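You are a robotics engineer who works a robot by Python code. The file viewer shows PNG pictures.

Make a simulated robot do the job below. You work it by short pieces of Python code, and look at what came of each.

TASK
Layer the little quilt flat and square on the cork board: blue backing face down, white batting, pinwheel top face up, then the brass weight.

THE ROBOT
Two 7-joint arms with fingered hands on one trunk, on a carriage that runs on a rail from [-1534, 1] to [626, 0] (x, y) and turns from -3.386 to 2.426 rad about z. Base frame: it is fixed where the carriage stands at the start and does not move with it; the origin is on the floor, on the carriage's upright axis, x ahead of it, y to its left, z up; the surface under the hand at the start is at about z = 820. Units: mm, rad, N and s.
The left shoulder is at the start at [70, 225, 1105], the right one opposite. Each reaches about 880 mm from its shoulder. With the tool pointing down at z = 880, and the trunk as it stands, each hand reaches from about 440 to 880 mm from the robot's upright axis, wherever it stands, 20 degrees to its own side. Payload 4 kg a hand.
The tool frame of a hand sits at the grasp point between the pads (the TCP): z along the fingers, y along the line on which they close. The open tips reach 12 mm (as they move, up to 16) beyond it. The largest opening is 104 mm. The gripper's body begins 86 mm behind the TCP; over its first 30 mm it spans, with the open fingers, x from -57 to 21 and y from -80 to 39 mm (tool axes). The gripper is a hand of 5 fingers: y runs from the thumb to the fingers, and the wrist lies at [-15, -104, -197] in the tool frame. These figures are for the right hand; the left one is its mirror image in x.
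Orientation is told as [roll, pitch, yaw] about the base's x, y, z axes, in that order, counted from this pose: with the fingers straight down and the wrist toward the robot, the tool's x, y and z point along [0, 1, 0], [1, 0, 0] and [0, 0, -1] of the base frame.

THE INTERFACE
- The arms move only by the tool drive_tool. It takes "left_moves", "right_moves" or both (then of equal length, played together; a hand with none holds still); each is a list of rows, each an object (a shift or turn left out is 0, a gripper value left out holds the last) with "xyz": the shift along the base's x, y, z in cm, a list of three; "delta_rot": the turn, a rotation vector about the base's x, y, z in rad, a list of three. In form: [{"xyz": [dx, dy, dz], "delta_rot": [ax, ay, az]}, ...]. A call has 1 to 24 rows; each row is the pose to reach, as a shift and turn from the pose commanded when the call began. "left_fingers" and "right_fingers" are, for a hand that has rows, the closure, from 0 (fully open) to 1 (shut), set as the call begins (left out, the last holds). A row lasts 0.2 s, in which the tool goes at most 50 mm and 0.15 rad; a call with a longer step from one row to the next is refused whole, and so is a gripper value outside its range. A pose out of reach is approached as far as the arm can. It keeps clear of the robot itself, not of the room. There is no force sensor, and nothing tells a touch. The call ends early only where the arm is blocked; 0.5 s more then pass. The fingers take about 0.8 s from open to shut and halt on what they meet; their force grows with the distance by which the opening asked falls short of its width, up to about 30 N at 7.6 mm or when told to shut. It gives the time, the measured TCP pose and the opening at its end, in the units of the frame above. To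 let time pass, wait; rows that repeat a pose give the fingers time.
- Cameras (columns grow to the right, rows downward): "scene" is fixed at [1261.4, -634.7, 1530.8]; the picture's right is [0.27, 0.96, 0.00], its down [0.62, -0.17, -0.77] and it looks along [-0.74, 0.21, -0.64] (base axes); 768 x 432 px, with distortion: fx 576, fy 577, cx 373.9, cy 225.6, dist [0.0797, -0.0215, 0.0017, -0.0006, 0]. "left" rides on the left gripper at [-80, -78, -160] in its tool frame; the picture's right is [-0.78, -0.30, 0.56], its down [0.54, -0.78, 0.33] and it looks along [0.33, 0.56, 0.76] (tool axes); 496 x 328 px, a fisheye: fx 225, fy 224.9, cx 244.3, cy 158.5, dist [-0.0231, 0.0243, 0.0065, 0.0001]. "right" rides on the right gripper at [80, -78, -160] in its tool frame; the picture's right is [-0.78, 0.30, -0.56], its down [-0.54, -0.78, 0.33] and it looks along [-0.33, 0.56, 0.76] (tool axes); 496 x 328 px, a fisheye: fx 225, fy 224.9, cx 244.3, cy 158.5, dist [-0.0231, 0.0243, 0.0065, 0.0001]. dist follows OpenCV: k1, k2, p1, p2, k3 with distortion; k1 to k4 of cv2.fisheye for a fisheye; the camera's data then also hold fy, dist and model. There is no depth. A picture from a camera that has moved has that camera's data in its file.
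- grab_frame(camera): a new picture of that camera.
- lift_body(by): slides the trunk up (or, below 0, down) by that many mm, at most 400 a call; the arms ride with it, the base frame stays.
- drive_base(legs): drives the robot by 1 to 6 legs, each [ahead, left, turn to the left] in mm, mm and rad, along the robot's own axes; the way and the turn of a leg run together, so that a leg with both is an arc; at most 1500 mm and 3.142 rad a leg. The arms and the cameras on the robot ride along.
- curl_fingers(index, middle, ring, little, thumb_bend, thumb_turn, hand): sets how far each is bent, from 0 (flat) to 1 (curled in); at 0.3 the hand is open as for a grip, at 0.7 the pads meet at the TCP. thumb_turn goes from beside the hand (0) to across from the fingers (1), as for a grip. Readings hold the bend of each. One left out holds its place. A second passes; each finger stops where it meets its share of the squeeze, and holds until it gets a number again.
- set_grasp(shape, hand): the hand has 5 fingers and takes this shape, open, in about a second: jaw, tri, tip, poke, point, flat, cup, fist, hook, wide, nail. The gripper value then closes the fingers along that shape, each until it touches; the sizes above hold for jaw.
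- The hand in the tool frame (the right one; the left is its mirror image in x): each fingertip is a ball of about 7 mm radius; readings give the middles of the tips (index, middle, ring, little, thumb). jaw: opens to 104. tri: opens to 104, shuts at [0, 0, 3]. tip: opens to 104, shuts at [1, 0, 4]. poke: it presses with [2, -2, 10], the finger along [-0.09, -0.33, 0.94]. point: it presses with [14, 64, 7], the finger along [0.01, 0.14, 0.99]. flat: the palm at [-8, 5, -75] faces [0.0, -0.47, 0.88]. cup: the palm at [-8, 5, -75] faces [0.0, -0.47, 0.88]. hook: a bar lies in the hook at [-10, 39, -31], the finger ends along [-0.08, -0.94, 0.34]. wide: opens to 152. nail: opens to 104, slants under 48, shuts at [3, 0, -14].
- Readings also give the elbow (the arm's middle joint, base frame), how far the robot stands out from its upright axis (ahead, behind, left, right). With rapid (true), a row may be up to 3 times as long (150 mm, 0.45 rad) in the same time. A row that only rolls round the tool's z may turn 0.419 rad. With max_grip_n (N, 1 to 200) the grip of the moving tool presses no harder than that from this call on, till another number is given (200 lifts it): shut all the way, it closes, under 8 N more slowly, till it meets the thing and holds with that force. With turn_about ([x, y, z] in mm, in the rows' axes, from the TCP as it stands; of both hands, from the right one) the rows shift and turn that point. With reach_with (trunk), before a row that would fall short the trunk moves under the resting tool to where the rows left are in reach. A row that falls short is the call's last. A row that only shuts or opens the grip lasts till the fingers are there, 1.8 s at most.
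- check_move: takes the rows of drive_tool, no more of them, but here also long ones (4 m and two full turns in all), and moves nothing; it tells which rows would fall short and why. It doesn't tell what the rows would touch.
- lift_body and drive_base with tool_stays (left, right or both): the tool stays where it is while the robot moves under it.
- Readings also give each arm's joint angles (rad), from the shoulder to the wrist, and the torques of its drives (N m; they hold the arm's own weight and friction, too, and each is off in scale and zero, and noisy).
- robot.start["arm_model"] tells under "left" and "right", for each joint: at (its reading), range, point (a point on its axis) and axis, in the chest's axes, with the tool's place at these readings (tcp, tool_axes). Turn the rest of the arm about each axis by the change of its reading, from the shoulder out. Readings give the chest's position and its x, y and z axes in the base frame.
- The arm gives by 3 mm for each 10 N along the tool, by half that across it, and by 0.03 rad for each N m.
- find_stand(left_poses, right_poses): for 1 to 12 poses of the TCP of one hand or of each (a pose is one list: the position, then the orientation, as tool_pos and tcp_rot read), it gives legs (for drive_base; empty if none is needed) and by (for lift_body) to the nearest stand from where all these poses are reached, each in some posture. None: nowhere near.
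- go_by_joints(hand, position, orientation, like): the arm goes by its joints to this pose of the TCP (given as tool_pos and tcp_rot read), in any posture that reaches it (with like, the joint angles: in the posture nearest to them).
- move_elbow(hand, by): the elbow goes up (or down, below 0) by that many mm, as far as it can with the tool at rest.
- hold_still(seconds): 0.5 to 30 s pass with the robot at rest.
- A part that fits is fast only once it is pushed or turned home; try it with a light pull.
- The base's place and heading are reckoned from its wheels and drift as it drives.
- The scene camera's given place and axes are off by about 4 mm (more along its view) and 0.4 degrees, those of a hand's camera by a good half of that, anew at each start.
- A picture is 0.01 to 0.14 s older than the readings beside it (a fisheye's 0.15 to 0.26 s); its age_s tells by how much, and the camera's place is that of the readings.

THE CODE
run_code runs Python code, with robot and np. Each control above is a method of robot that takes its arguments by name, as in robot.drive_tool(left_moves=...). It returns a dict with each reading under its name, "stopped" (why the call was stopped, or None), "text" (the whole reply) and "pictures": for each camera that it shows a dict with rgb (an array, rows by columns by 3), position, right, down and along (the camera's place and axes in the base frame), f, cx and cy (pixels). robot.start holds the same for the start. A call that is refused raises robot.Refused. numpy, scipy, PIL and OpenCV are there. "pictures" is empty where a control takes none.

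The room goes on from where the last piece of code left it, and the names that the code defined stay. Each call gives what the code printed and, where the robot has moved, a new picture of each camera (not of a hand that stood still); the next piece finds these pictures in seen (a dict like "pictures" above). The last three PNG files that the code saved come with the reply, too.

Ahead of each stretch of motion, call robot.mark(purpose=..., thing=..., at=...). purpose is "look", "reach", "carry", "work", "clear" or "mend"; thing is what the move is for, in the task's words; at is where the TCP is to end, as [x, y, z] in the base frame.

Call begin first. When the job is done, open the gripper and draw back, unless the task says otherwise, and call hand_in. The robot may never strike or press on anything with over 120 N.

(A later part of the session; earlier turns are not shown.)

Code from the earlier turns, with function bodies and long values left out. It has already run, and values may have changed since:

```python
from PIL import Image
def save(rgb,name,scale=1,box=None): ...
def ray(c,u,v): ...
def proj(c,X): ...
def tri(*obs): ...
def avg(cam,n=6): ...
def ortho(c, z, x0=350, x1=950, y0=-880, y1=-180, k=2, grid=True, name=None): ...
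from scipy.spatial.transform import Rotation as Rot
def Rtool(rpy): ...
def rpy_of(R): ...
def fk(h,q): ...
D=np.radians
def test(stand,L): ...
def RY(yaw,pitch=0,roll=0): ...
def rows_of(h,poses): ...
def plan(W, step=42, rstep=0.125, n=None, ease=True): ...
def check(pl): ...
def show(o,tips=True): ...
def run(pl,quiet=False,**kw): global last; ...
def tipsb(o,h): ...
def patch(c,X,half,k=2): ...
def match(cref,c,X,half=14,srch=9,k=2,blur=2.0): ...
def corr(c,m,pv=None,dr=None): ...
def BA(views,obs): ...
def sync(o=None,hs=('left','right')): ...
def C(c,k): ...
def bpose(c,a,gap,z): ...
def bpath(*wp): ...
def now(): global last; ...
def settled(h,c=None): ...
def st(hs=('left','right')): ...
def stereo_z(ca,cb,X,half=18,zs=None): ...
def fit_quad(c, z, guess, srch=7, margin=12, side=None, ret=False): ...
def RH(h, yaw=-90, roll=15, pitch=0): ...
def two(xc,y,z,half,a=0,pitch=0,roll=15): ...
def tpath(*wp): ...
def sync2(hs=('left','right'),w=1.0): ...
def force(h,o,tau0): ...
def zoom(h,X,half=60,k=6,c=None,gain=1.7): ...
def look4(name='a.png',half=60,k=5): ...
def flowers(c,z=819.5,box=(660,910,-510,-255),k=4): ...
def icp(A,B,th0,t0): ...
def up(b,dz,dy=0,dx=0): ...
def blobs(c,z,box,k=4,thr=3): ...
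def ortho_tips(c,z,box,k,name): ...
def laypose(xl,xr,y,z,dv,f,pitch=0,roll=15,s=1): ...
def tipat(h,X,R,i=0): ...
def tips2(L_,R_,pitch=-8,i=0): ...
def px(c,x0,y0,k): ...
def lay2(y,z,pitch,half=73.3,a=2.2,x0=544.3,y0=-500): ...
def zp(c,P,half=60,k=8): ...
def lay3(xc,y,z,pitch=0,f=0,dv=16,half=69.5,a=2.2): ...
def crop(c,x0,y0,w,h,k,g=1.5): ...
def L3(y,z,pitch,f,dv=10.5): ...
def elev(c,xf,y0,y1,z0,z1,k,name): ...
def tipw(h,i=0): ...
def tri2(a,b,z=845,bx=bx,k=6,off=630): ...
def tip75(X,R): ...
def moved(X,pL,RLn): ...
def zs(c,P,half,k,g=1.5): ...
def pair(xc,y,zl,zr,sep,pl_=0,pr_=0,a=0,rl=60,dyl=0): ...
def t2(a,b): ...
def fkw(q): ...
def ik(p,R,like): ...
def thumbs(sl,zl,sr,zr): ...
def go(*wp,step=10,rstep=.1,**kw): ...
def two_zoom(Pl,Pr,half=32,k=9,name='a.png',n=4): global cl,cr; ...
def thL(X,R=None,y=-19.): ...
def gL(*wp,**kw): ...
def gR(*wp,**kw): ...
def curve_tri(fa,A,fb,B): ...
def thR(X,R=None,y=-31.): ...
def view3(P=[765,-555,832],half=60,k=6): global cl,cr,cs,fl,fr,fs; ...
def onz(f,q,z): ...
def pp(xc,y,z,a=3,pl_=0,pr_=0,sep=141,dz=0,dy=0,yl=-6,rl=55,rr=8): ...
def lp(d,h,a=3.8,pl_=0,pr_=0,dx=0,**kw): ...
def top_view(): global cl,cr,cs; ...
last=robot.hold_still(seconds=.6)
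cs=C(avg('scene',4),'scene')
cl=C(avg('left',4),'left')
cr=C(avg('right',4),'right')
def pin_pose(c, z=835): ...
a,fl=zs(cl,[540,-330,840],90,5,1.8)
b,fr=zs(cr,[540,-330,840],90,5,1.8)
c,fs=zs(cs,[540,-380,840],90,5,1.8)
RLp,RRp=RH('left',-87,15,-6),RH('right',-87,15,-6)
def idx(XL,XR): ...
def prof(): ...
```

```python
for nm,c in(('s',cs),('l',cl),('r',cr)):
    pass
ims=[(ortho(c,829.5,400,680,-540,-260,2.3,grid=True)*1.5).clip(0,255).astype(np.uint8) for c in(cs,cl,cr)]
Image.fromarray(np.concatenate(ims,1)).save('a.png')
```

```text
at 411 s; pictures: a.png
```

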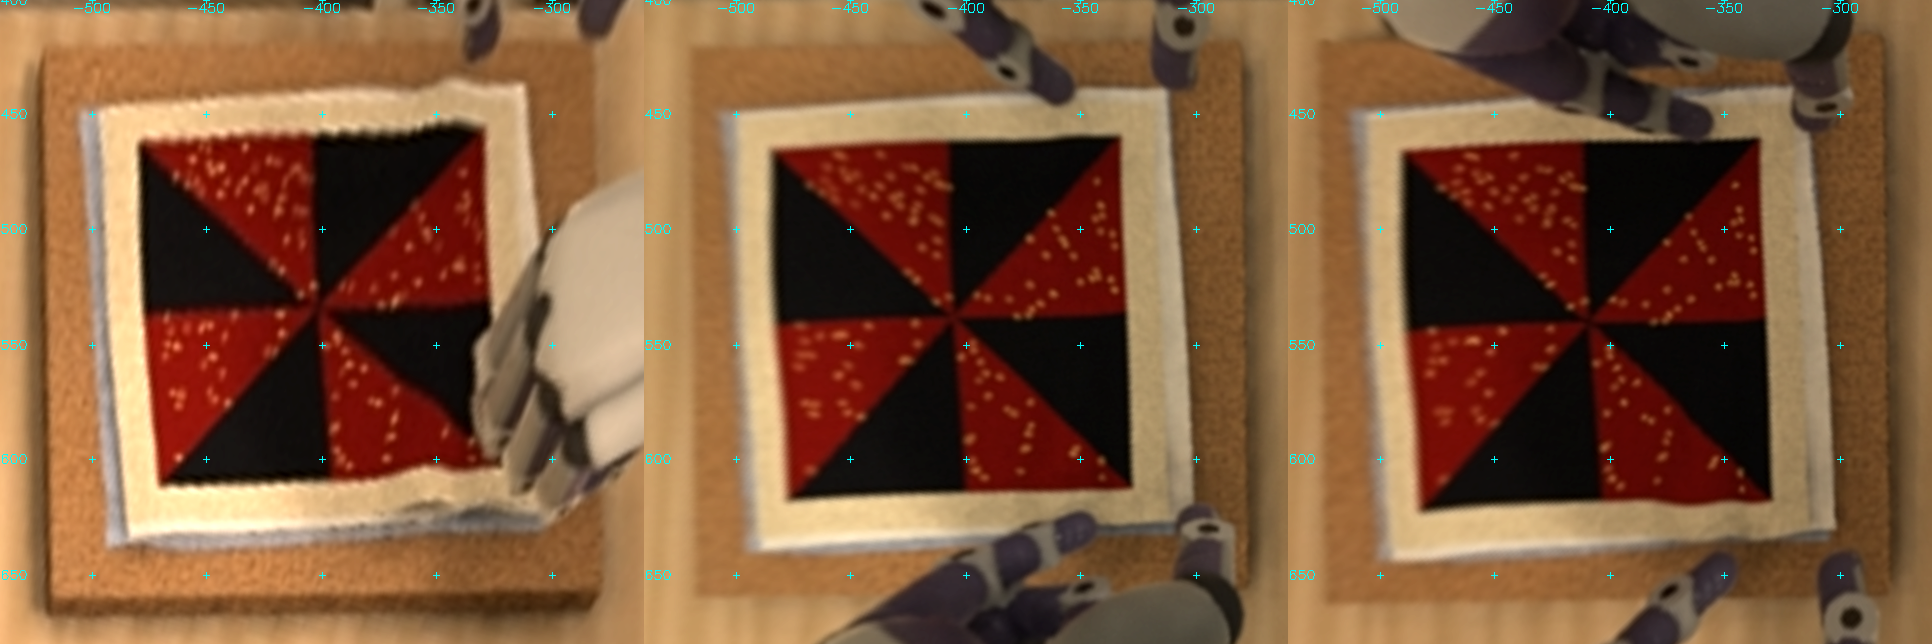

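```python
c0=np.array([538.5,-399.4]);a0=.85
Hv=bpose(c0,a0,13,872)
robot.mark(purpose='work',thing='pinwheel top',at=tipat('left',[612,-357,841],RLp,0)[0].tolist())
o=gL(tipat('left',[613,-356,856],RLp,0),tipat('left',[612,-357,847],RLp,0),tipat('left',[612,-357,841],RLp,0),step=7)
o=gL(tipat('left',[612,-357,850],RLp,0),tipat('left',[618,-360,866],RLp,0),step=9)
robot.mark(purpose='reach',thing='cork board',at=bpose(c0,a0,12.5,828.7)['left'][0].tolist())
o=go(bpose(c0,a0,13,870),bpose(c0,a0,13,850),step=18,left_fingers=0.,right_fingers=0.,max_grip_n=200)
st();print(last['left_gripper_width'],last['right_gripper_width'],tipw('left',0),tipw('left',4),tipw('right',0),tipw('right',4))
top_view();prof()
G=[c0+Rot.from_euler('z',D(a0)).as_matrix()[:2,:2]@np.array(q) for q in[(-120,-120),(120,-120),(120,120),(-120,120)]]
for c in(cs,cl,cr):fit_quad(c,829.5,G,srch=5)
```

```text
left settled [ 671.4 -395.7  849.8] err [ 0.2  1.7 -0.2] [ -0.1   0.  -89. ]
right settled [ 406.9 -382.4  849.7] err [ 1.4 -1.  -0.3] [  0.1   0.2 -89.1]
95.1 101.4 [ 671.3 -450.5  845.8] [ 670.7 -335.2  847.7] [ 407.2 -439.9  847.1] [ 405.4 -322.8  848. ]
[[-470.  -462.  -454.  -446.  -438.  -430.  -422.  -414.  -406.  -398.  -390.  -382.  -374.  -366.  -358.  -350.  -342.  -334.  -326. ]
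 [ 464.2  463.8  464.   463.8  463.6  463.7  464.3  464.7  464.8  464.8  464.7  464.7  465.1  465.5  463.8  462.8  462.5  465.   530.9]
 [ 613.3  613.8  614.   614.   613.9  611.5  600.1  594.2  607.7  595.1  595.6  596.   596.4  596.9  597.3  597.8  598.2  598.6  599.1]]
corners [[420.0, -521.2], [659.9, -517.5], [656.5, -277.9], [416.9, -281.7]] ctr [ 538.3 -399.6] sides [240.  239.7 239.7 239.5] ang [0.9 0.8 0.9 0.7] [(71, 72), (50, 72), (42, 72), (72, 72)]
corners [[419.8, -518.5], [660.0, -516.1], [655.9, -273.4], [416.1, -281.1]] ctr [ 538.  -397.2] sides [240.1 242.8 240.  237.5] ang [0.6 1.  1.8 0.9] [(72, 72), (49, 72), (35, 72), (40, 72)]
corners [[421.5, -523.3], [660.3, -520.2], [660.4, -277.9], [414.8, -281.3]] ctr [ 539.3 -400.7] sides [238.8 242.3 245.7 242.2] ang [ 0.8 -0.   0.8  1.6] [(72, 72), (47, 72), (39, 72), (44, 72)]
at 420 s; pictures: scene, right, left, a.png, b.png, c.png
```

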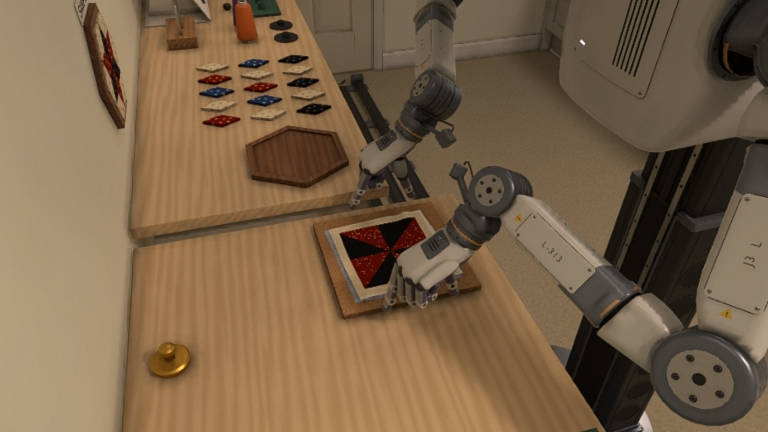

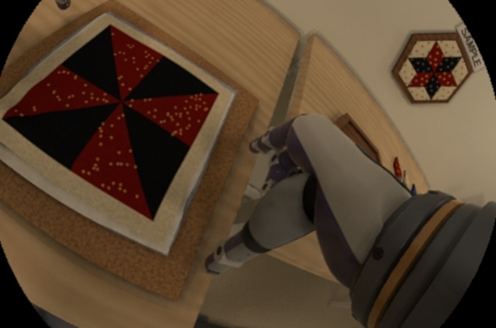

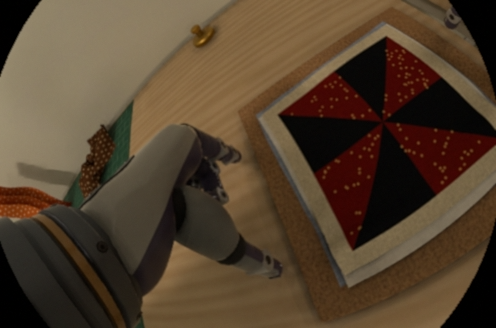

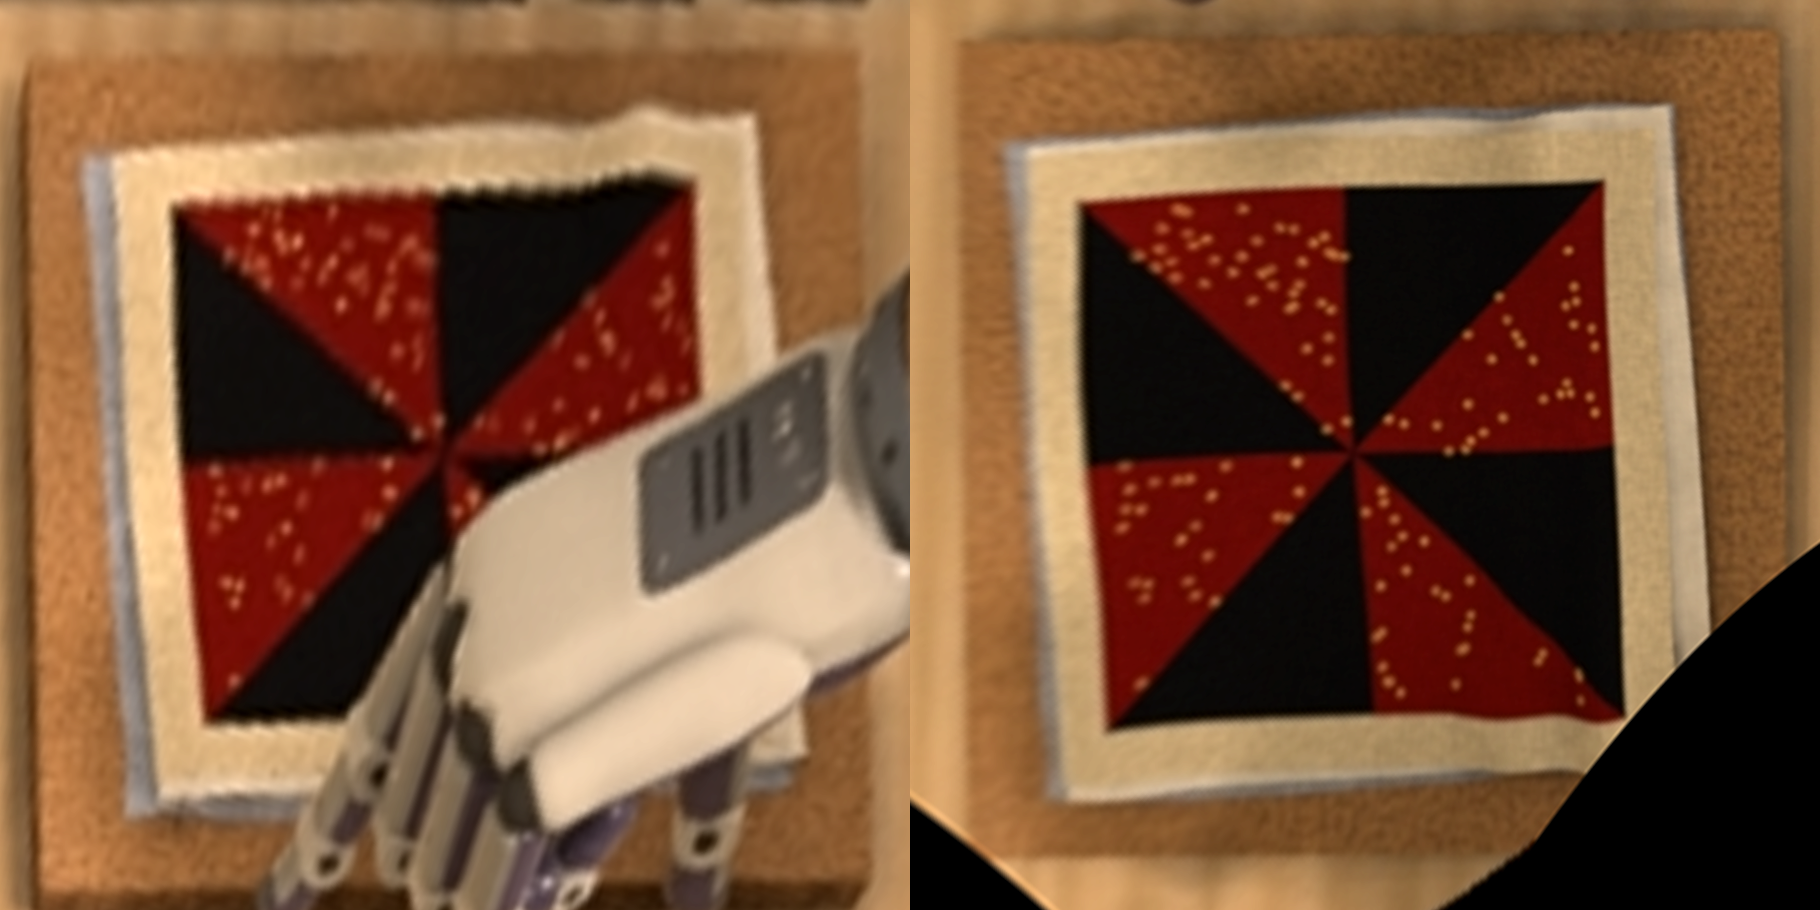

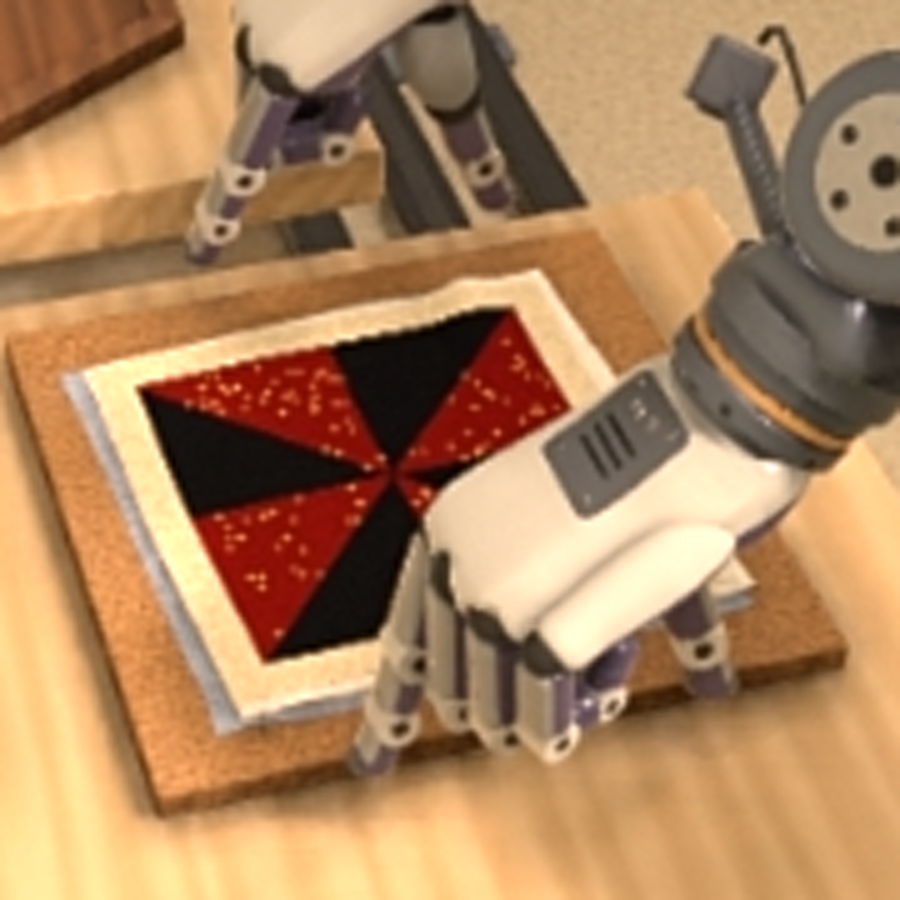

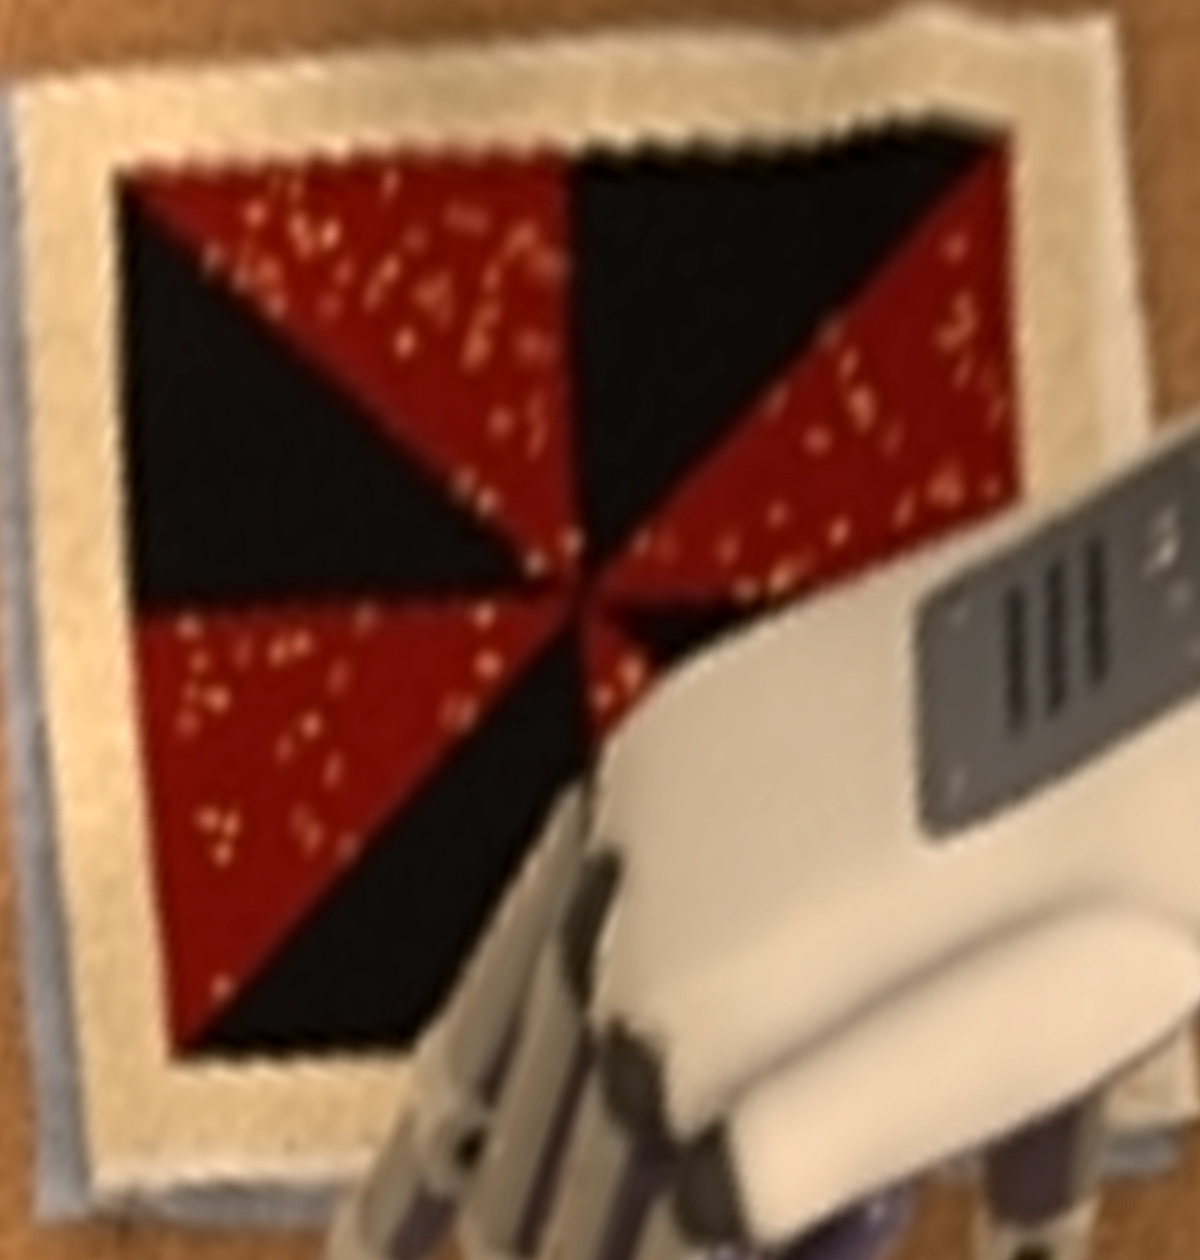

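```python
c1=np.array([655.,-550.]);a1=-22.
o=go(bpose(c0,a0,12.5,836),bpose(c0,a0,12,828.7),bpose(c0,a0,6,828.7),bpose(c0,a0,-1.5,828.7),step=6)
st();print(tipw('left',0),tipw('left',4),tipw('right',0),tipw('right',4))
path=[(c0+(c1-c0)*f,a0+(a1-a0)*f,-1.5,828.7) for f in(.25,.5,.75,1)]
pl=plan(bpath(*path),step=16,rstep=.04);print(len(pl['left']),check(pl))
top_view()
```

```text
left settled [ 661.3 -397.7  830.2] err [ 4.6 -0.   1.5] [  0.3  -0.1 -88.8]
right settled [ 415.6 -381.2  828.5] err [-4.5 -0.  -0.2] [ -0.3   0.1 -89.6]
[ 665.6 -456.2  828.5] [ 664.6 -338.6  829.2] [ 414.2 -440.1  826.9] [ 411.6 -322.3  827.6]
17 every row is in reach
left fingertips at the last pose, as now bent (base frame): [[744.0, -648.0, 826.0], [774.0, -594.0, 875.0], [790.0, -597.0, 884.0], [801.0, -600.0, 890.0], [790.0, -540.0, 828.0]]
right fingertips at the last pose, as now bent (base frame): [[530.0, -541.0, 827.0], [546.0, -480.0, 876.0], [532.0, -471.0, 885.0], [521.0, -466.0, 891.0], [574.0, -431.0, 828.0]]
at 426 s; pictures: scene, right, left, a.png, b.png
```

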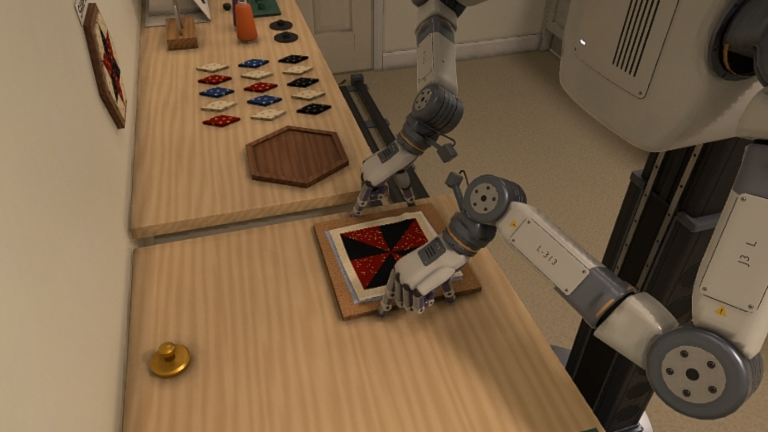

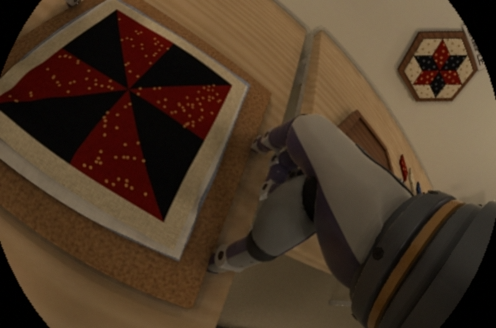

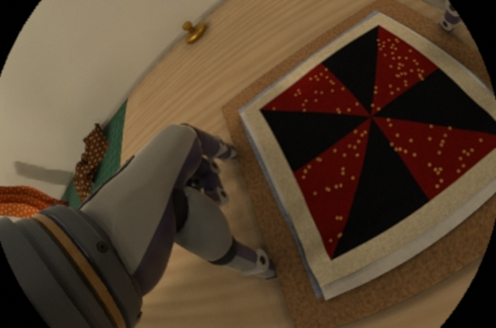

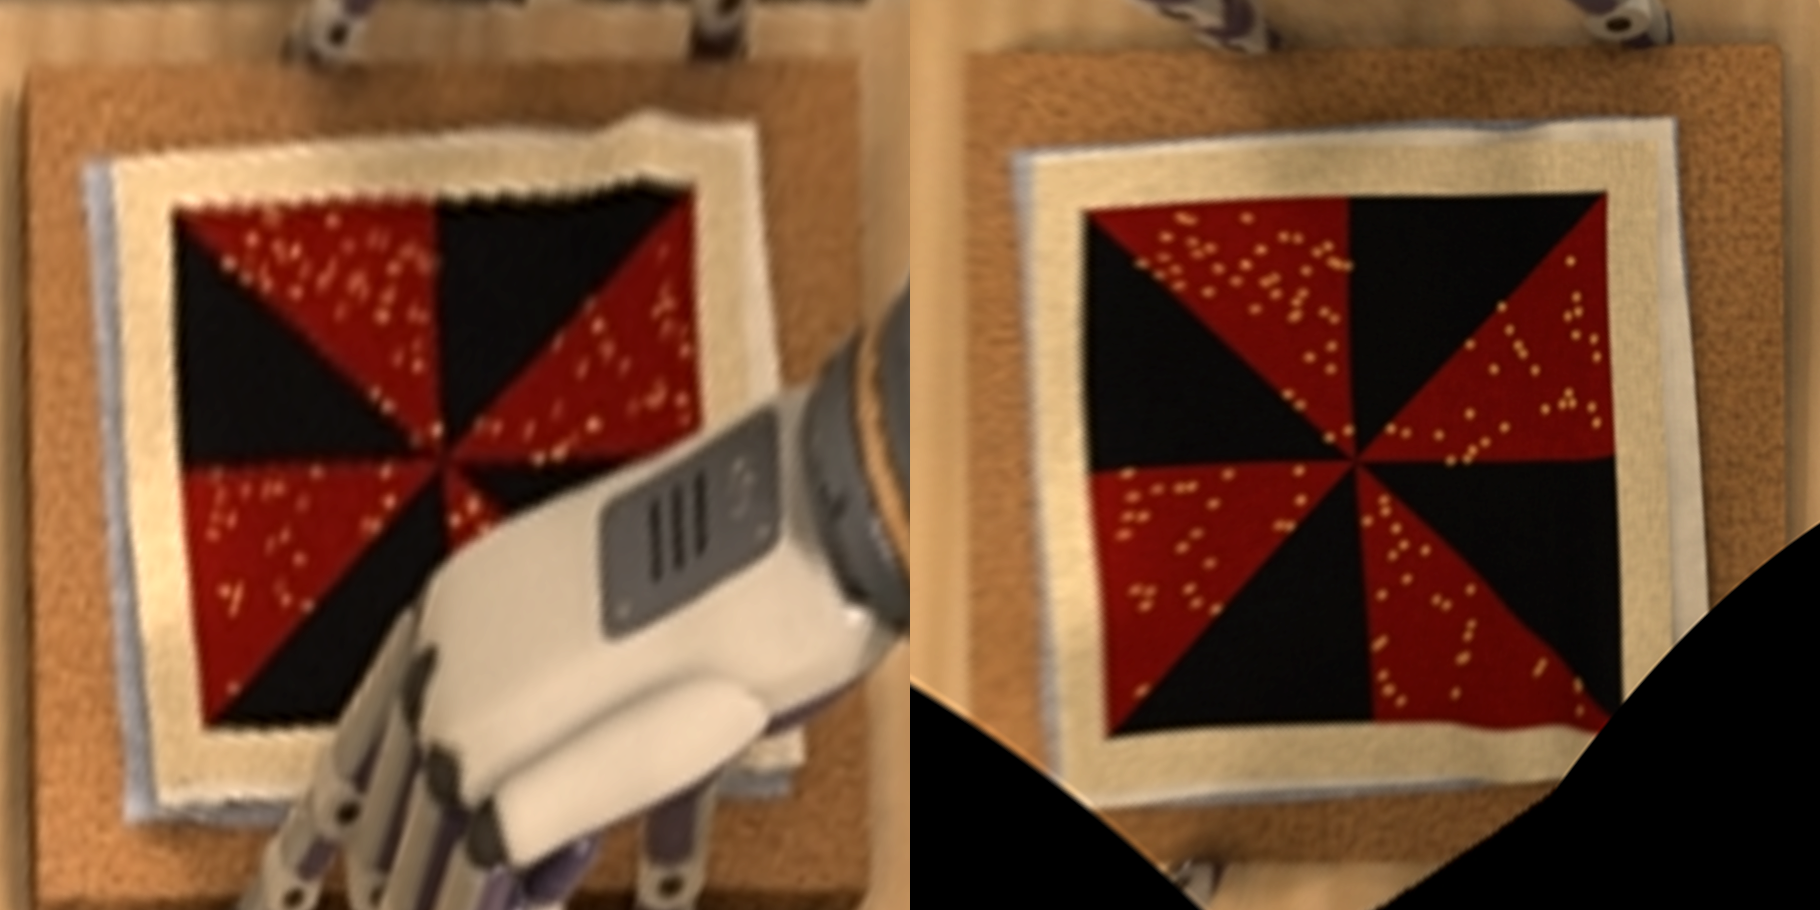

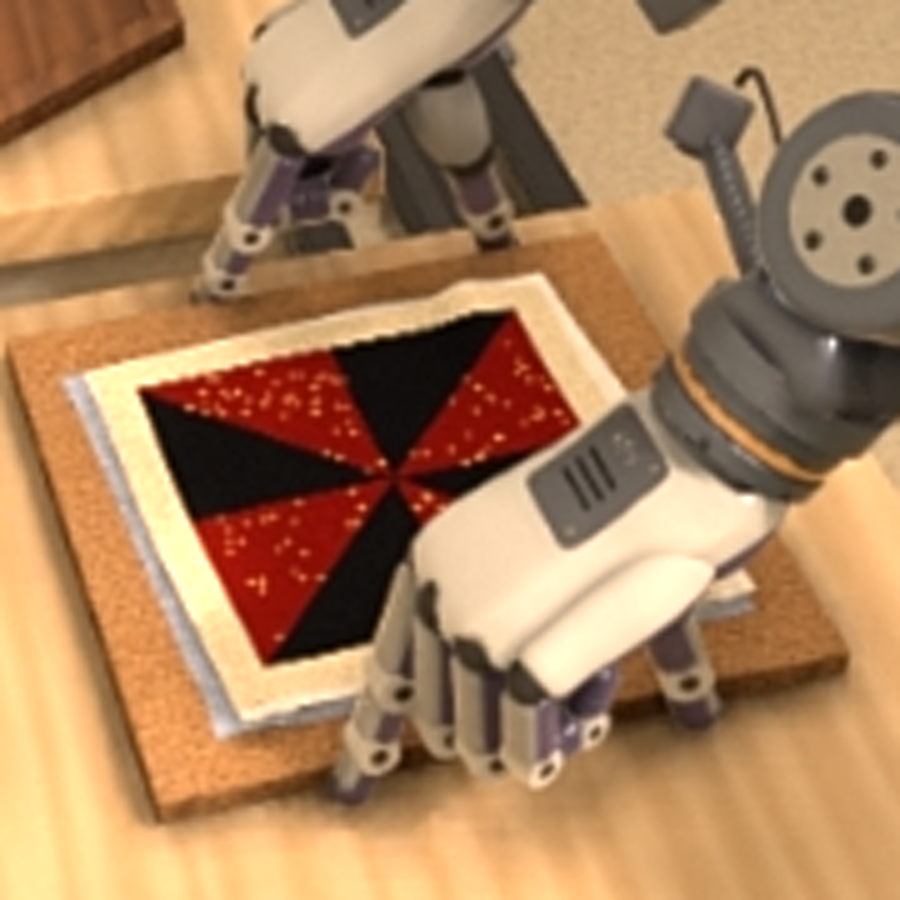

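```python
robot.mark(purpose='carry',thing='cork board',at=bpose(c1,a1,-1.5,828)['left'][0].tolist())
W=bpath(*path);W['left']=[(p-np.array([0,0,1.]),R) for p,R in W['left']]
pl=plan(W,step=14,rstep=.035);tx=check(pl);print(len(pl['left']),tx[:30])
if tx.startswith('every'):o=run(pl,quiet=True)
st();print(tipw('left',0),tipw('left',4),tipw('right',0),tipw('right',4))
cs=C(avg('scene',4),'scene');cl=C(avg('left',4),'left');cr=C(avg('right',4),'right')
ims=[(ortho(c,833,490,830,-720,-380,1.9,grid=True)*1.5).clip(0,255).astype(np.uint8) for c in(cs,cl,cr)]
Image.fromarray(np.concatenate(ims,1)).save('a.png')
```

```text
19 every row is in reach
left fin
left settled [ 771.4 -596.5  828.4] err [ 6.8 -2.2  0.7] [   0.3   -0.1 -111.5]
right settled [ 545.5 -487.7  830.4] err [-7.4 -0.5  1.7] [  -0.1   -0.8 -113.3]
[ 749.3 -652.8  826.3] [ 796.3 -545.2  827.5] [ 526.5 -534.8  827.6] [ 567.  -436.9  828.9]
at 432 s; pictures: scene, right, left, a.png
```

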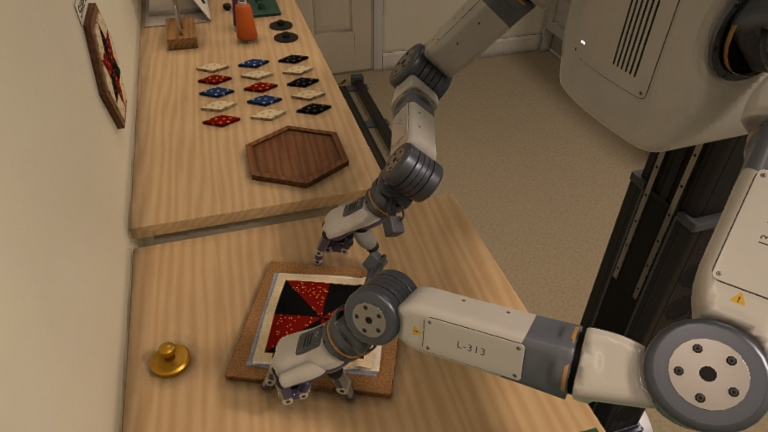

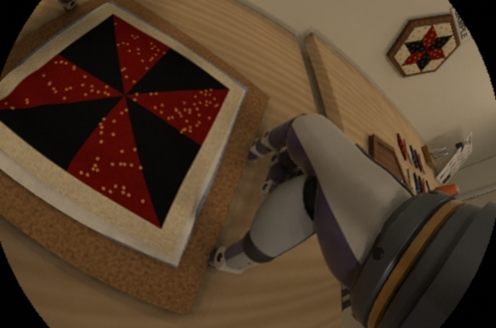

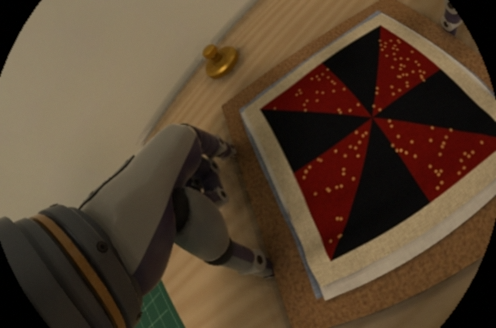

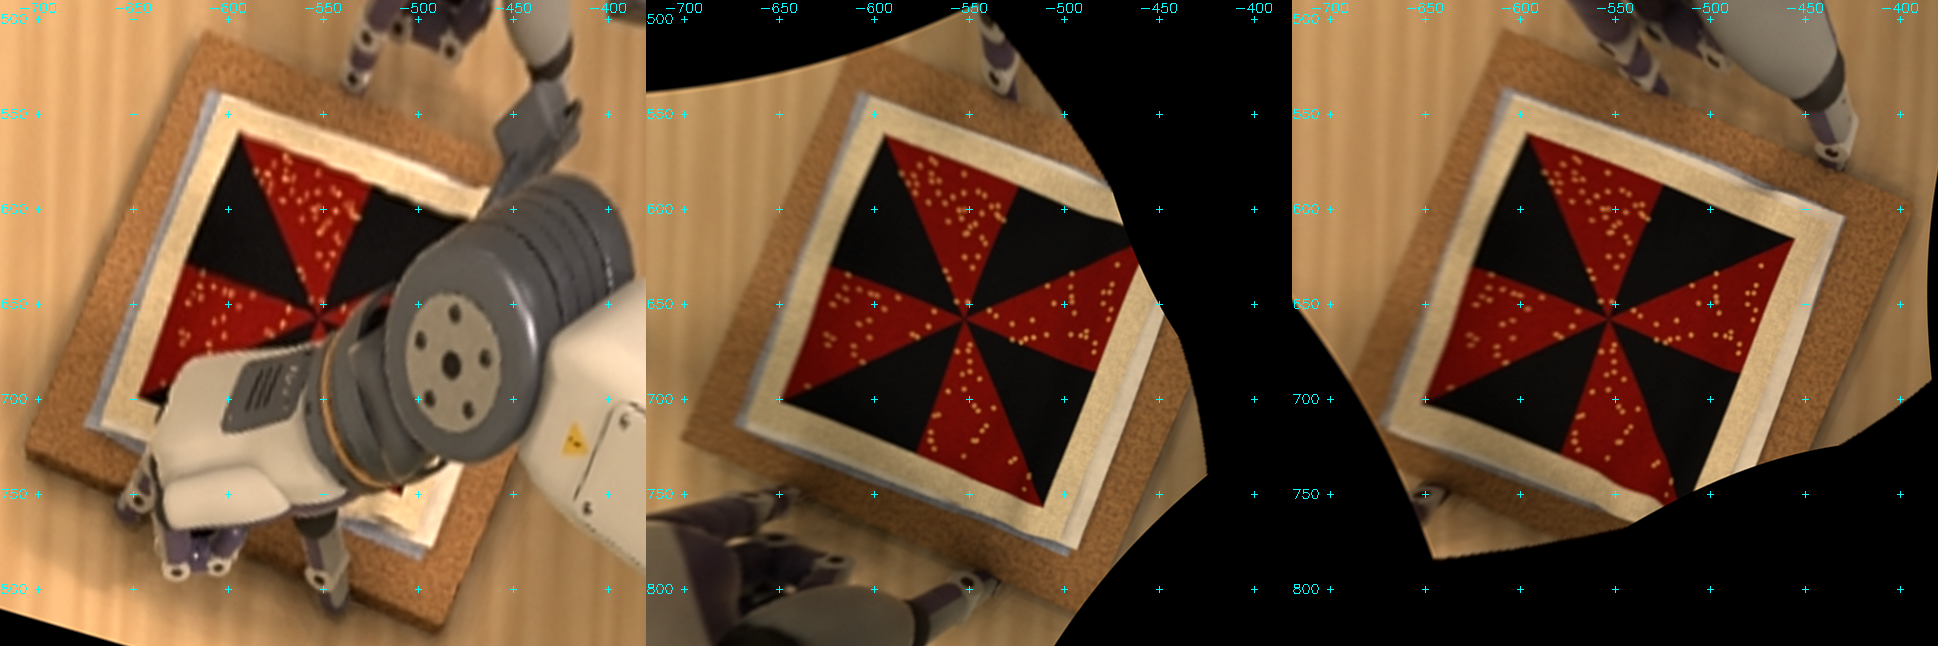

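```python
P=[667,-782,838]
a,fl=zs(cl,P,28,14,1.6);c,fs=zs(cs,P,28,14,1.6)
Image.fromarray(np.concatenate([a,c],1)).save('a.png')
print(cl['position'])
```

```text
[ 723.859 -494.65   987.855]
at 432 s; pictures: a.png
```

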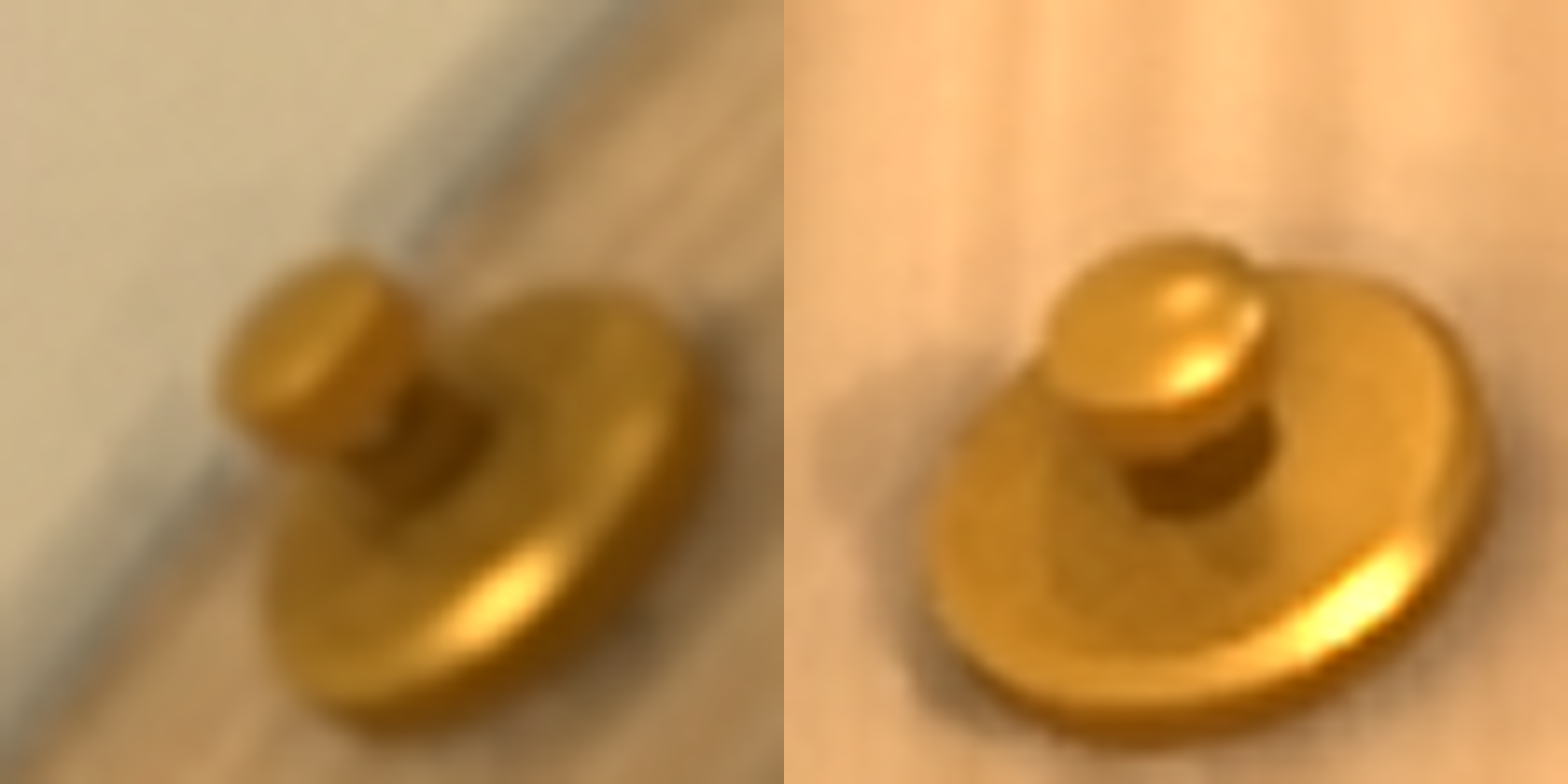

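```python
print('top',tri(fl(298,325),fs(371,322)),'knob',tri(fl(320,357),fs(376,350)),'stem foot',tri(fl(425,470),fs(417,465)),'base',tri(fl(487,510),fs(426,505)))
for nm,q,z in(('knob',[(262,365),(490,320)],851),('stem',[(342,480),(495,440)],832),('base',[(142,560),(710,450)],825)):
    A_,B_=[onz(fs,x,z) for x in q];print(nm,np.linalg.norm(A_-B_).round(1),(A_+B_)/2)
# wall / table edge
for q in [(0,740),(220,470),(420,230),(620,20)]:print(onz(fl,q,819))
for v in(260,320,380,425):
    row=np.asarray(cs['rgb'])[v,110:150].astype(float);print(v,[int(x) for x in (row[:,0]-row[:,2])[::2]])
print(last['chest position'],last['robot x, y, heading'])
```

```text
top (array([ 668.6, -781.8,  853.7]), [0.1, 0.1]) knob (array([ 669.2, -782.1,  849.6]), [0.2, 0.2]) stem foot (array([ 670.6, -781.8,  832. ]), [0.3, 0.3]) base (array([ 668.9, -782.7,  822.9]), [0.6, 0.6])
knob 22.3 [ 669.1  -781.85  851.  ]
stem 15.2 [ 669.6 -781.7  832. ]
base 56.7 [ 669.95 -782.25  825.  ]
[ 718.1 -848.3  819. ]
[ 675.8 -846.8  819. ]
[ 636.8 -847.1  819. ]
[ 600.1 -843.9  819. ]
260 [54, 55, 56, 55, 55, 55, 55, 54, 49, 45, 45, 47, 57, 64, 66, 68, 71, 73, 75, 77]
320 [56, 56, 55, 56, 57, 54, 50, 46, 43, 43, 52, 61, 66, 69, 70, 72, 73, 74, 77, 79]
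380 [56, 55, 56, 52, 48, 44, 42, 43, 52, 59, 63, 66, 69, 70, 70, 71, 73, 73, 72, 72]
425 [56, 53, 49, 45, 42, 43, 49, 59, 63, 66, 68, 69, 71, 72, 73, 75, 77, 80, 81, 82]
[619.0, 0.2, 1285.1] [618.4, 0.7, -1.523]
at 432 s; pictures: none, as the robot has not moved
```

```python
cb=c1+np.array([1.,0]);
robot.mark(purpose='clear',thing='cork board',at=bpose(c1,a1,16,885)['left'][0].tolist())
o=go(bpose(c1,a1,3,828.3),bpose(c1,a1,8,828.7),bpose(c1,a1,14,831),step=5)
E=bpose(c1,a1,16,855);F={'left':(np.array([760,-625,900.]),RH('left',-105,3,4)),'right':(np.array([505,-465,905.]),RH('right',-100,8,0))}
o=go(E,F,step=22)
st()
Wc=np.array([669.3,-782.])
for pitch in(8,15):
    Rw=RH('left',-95,0,pitch)
    pl=plan({'left':[(np.r_[Wc+[5,30],905],Rw),(np.r_[Wc,850],Rw)]},step=40);print(pitch,check(pl)[:700])
print(last['chest position'])
```

```text
left settled [ 762.7 -624.6  902.8] err [2.7 0.4 2.8] [  -3.2   -4.1 -104.8]
right settled [ 506.7 -465.1  904.3] err [ 1.7 -0.1 -0.7] [   8.1   -0.1 -100. ]
8 every row is in reach
left fingertips at the last pose, as now bent (base frame): [[664.0, -840.0, 856.0], [679.0, -772.0, 896.0], [695.0, -769.0, 904.0], [707.0, -769.0, 910.0], [673.0, -724.0, 841.0]]
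15 every row is in reach
left fingertips at the last pose, as now bent (base frame): [[664.0, -839.0, 863.0], [680.0, -767.0, 894.0], [696.0, -763.0, 902.0], [707.0, -761.0, 908.0], [673.0, -725.0, 834.0]]
[619.8, -0.7, 1286.2]
at 435 s; pictures: scene, right, left
```

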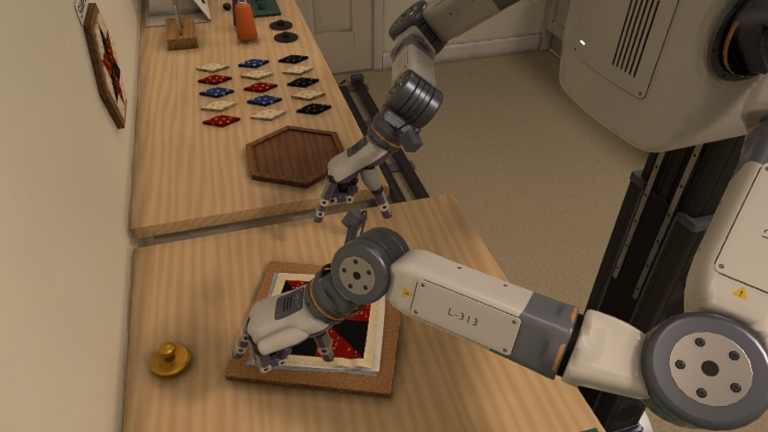

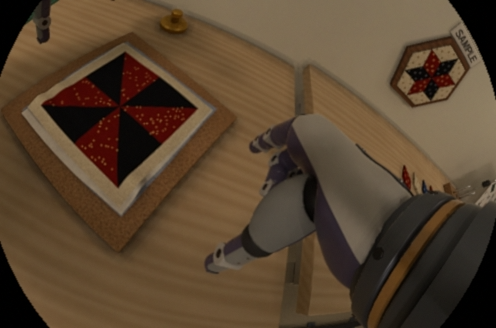

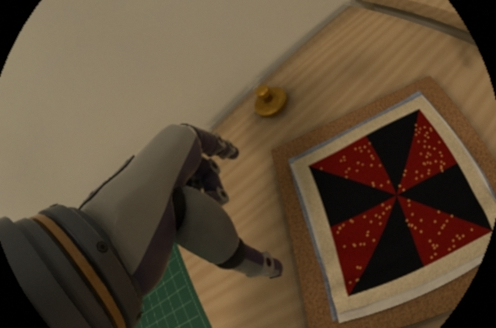

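```python
Rw=RH('left',-95,0,9)
robot.mark(purpose='reach',thing='brass weight',at=[669.3,-782,849])
last=robot.set_grasp(shape='tri',hand='left')
pl=plan({'left':[(np.array([705,-725,903.]),RH('left',-98,1,7)),(np.array([670,-778,882.]),Rw)]},step=30);tx=check(pl);print(tx[:25])
if tx.startswith('every'):o=run(pl,quiet=True,left_fingers=.6)
st(['left']);print(last['left_fingertips'],last['left_gripper_width'],[tipw('left',i).tolist() for i in(0,1,4)])
cs=C(avg('scene',4),'scene');cl=C(avg('left',4),'left');cr=C(avg('right',4),'right')
P=[669,-782,850]
a,fl=zs(cl,P,55,6,1.6);b,fr=zs(cr,P,55,6,1.6);c,fs=zs(cs,P,55,6,1.6)
Image.fromarray(np.concatenate([a,b,c],1)).save('a.png')
```

```text
every row is in reach
lef
left settled [ 670.7 -778.   883.6] err [ 0.7 -0.   1.6] [ -0.1  -8.9 -95.2]
[[-9.0, 27.7, 4.7], [9.2, 27.9, 4.2], [25.1, -6.7, -56.0], [36.3, -7.6, -63.0], [0.2, -28.8, 3.1]] 41.0 [[659.2, -805.2, 883.3], [677.5, -806.9, 883.8], [673.6, -750.1, 876.1]]
at 441 s; pictures: scene, left, a.png
```

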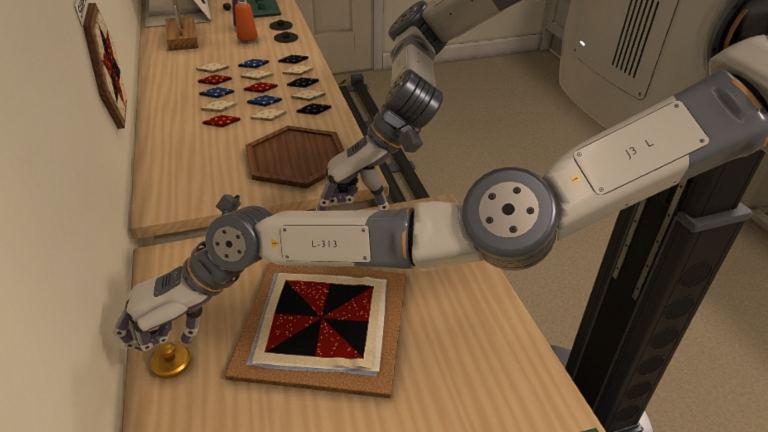

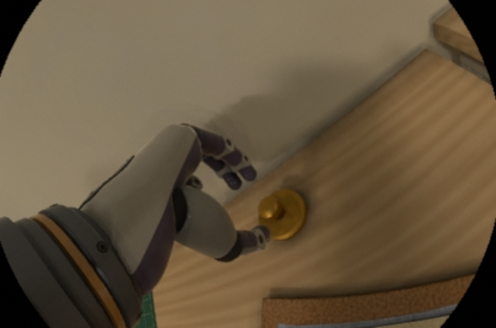

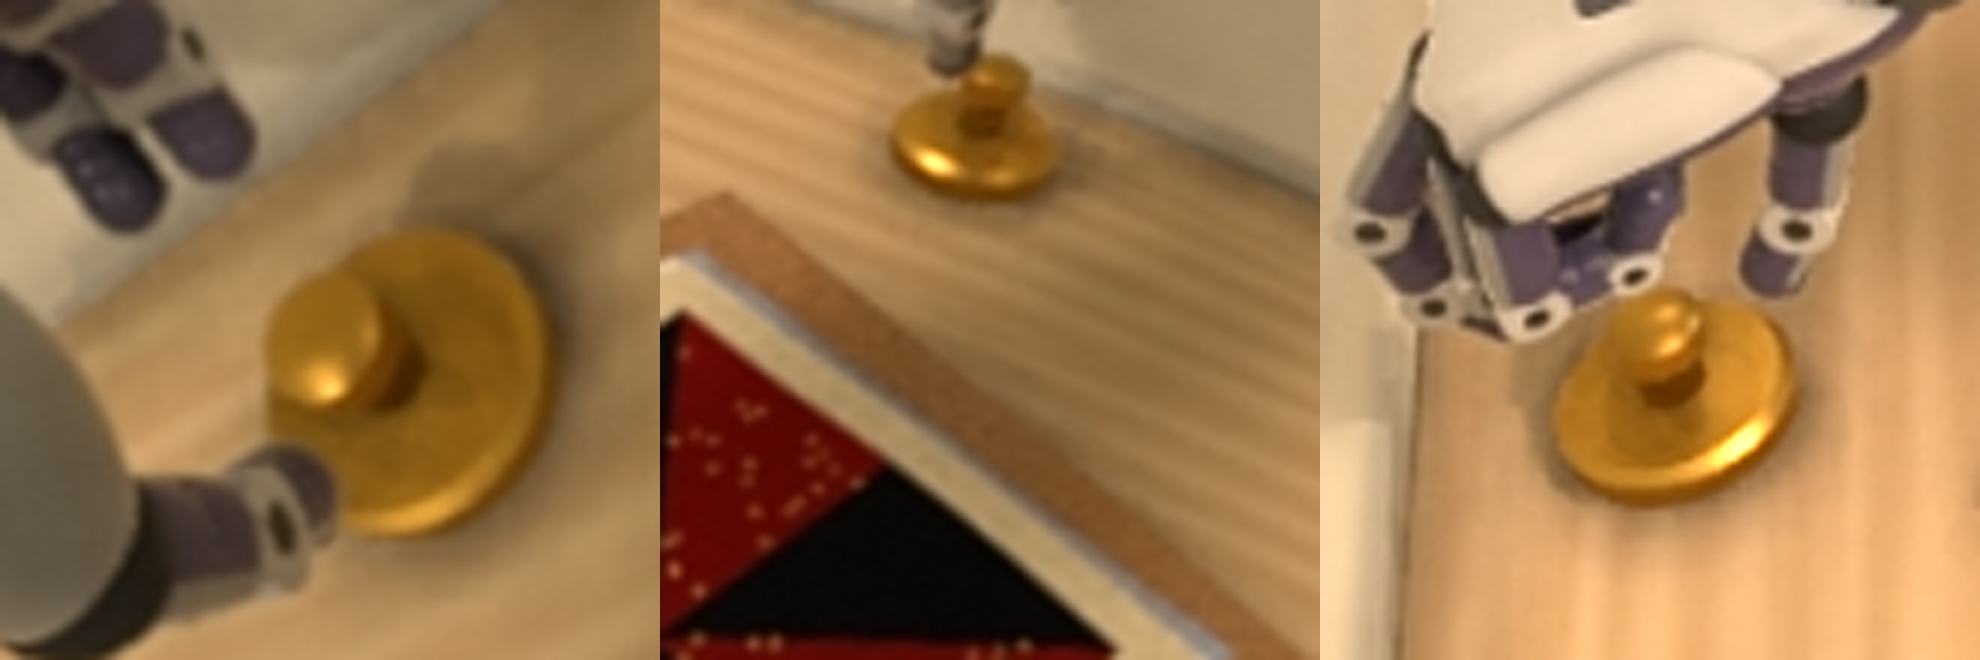

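```python
print('knob',tri(fl(330,340),fs(340,332),fr(338,80)),tri(fl(330,340),fs(340,332)))
print('thumb',tri(fl(297,487),fs(450,268)),tipw('left',4))
for q in[(25,195),(50,230),(115,305)]:
    o_,d=ray(*fs(*q));print((o_+d*(678-o_[0])/d[0]).round(1))
G=[c1+Rot.from_euler('z',D(-23)).as_matrix()[:2,:2]@np.array(q)+[2,0] for q in[(-120,-120),(120,-120),(120,120),(-120,120)]]
Bc=fit_quad(cs,829.5,G,srch=6)
G=[np.array([657,-552])+Rot.from_euler('z',D(-21)).as_matrix()[:2,:2]@np.array(q) for q in[(-75,-75),(75,-75),(75,75),(-75,75)]]
Qc=fit_quad(cs,835,G,srch=6)
Image.fromarray(zs(cs,[657,-552,835],100,5,1.6)[0]).save('a.png')
```

```text
knob (array([ 669.1, -780.8,  852. ]), [0.6, 0.8, 1.2]) (array([ 669.4, -780.7,  851.2]), [0.0, 0.0])
thumb (array([ 674.8, -751.1,  871.2]), [0.5, 0.5]) [ 673.6 -750.   876. ]
[ 678.  -830.2  928.5]
[ 678.  -828.3  915.8]
[ 678. -822.  887.]
corners [[508.2, -618.6], [722.3, -706.6], [816.7, -486.9], [584.1, -387.5]] ctr [ 657.8 -549.9] sides [231.5 239.1 253.  243.3] ang [-22.4 -23.3 -23.2 -18.2] [(46, 72), (72, 72), (54, 72), (38, 72)]
corners [[559.2, -596.8], [701.7, -648.7], [754.2, -509.9], [615.8, -456.3]] ctr [ 657.7 -552.9] sides [151.7 148.4 148.4 151.5] ang [-20.  -20.7 -21.2 -21.9] [(39, 43), (39, 43), (43, 43), (38, 43)]
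at 443 s; pictures: a.png
```

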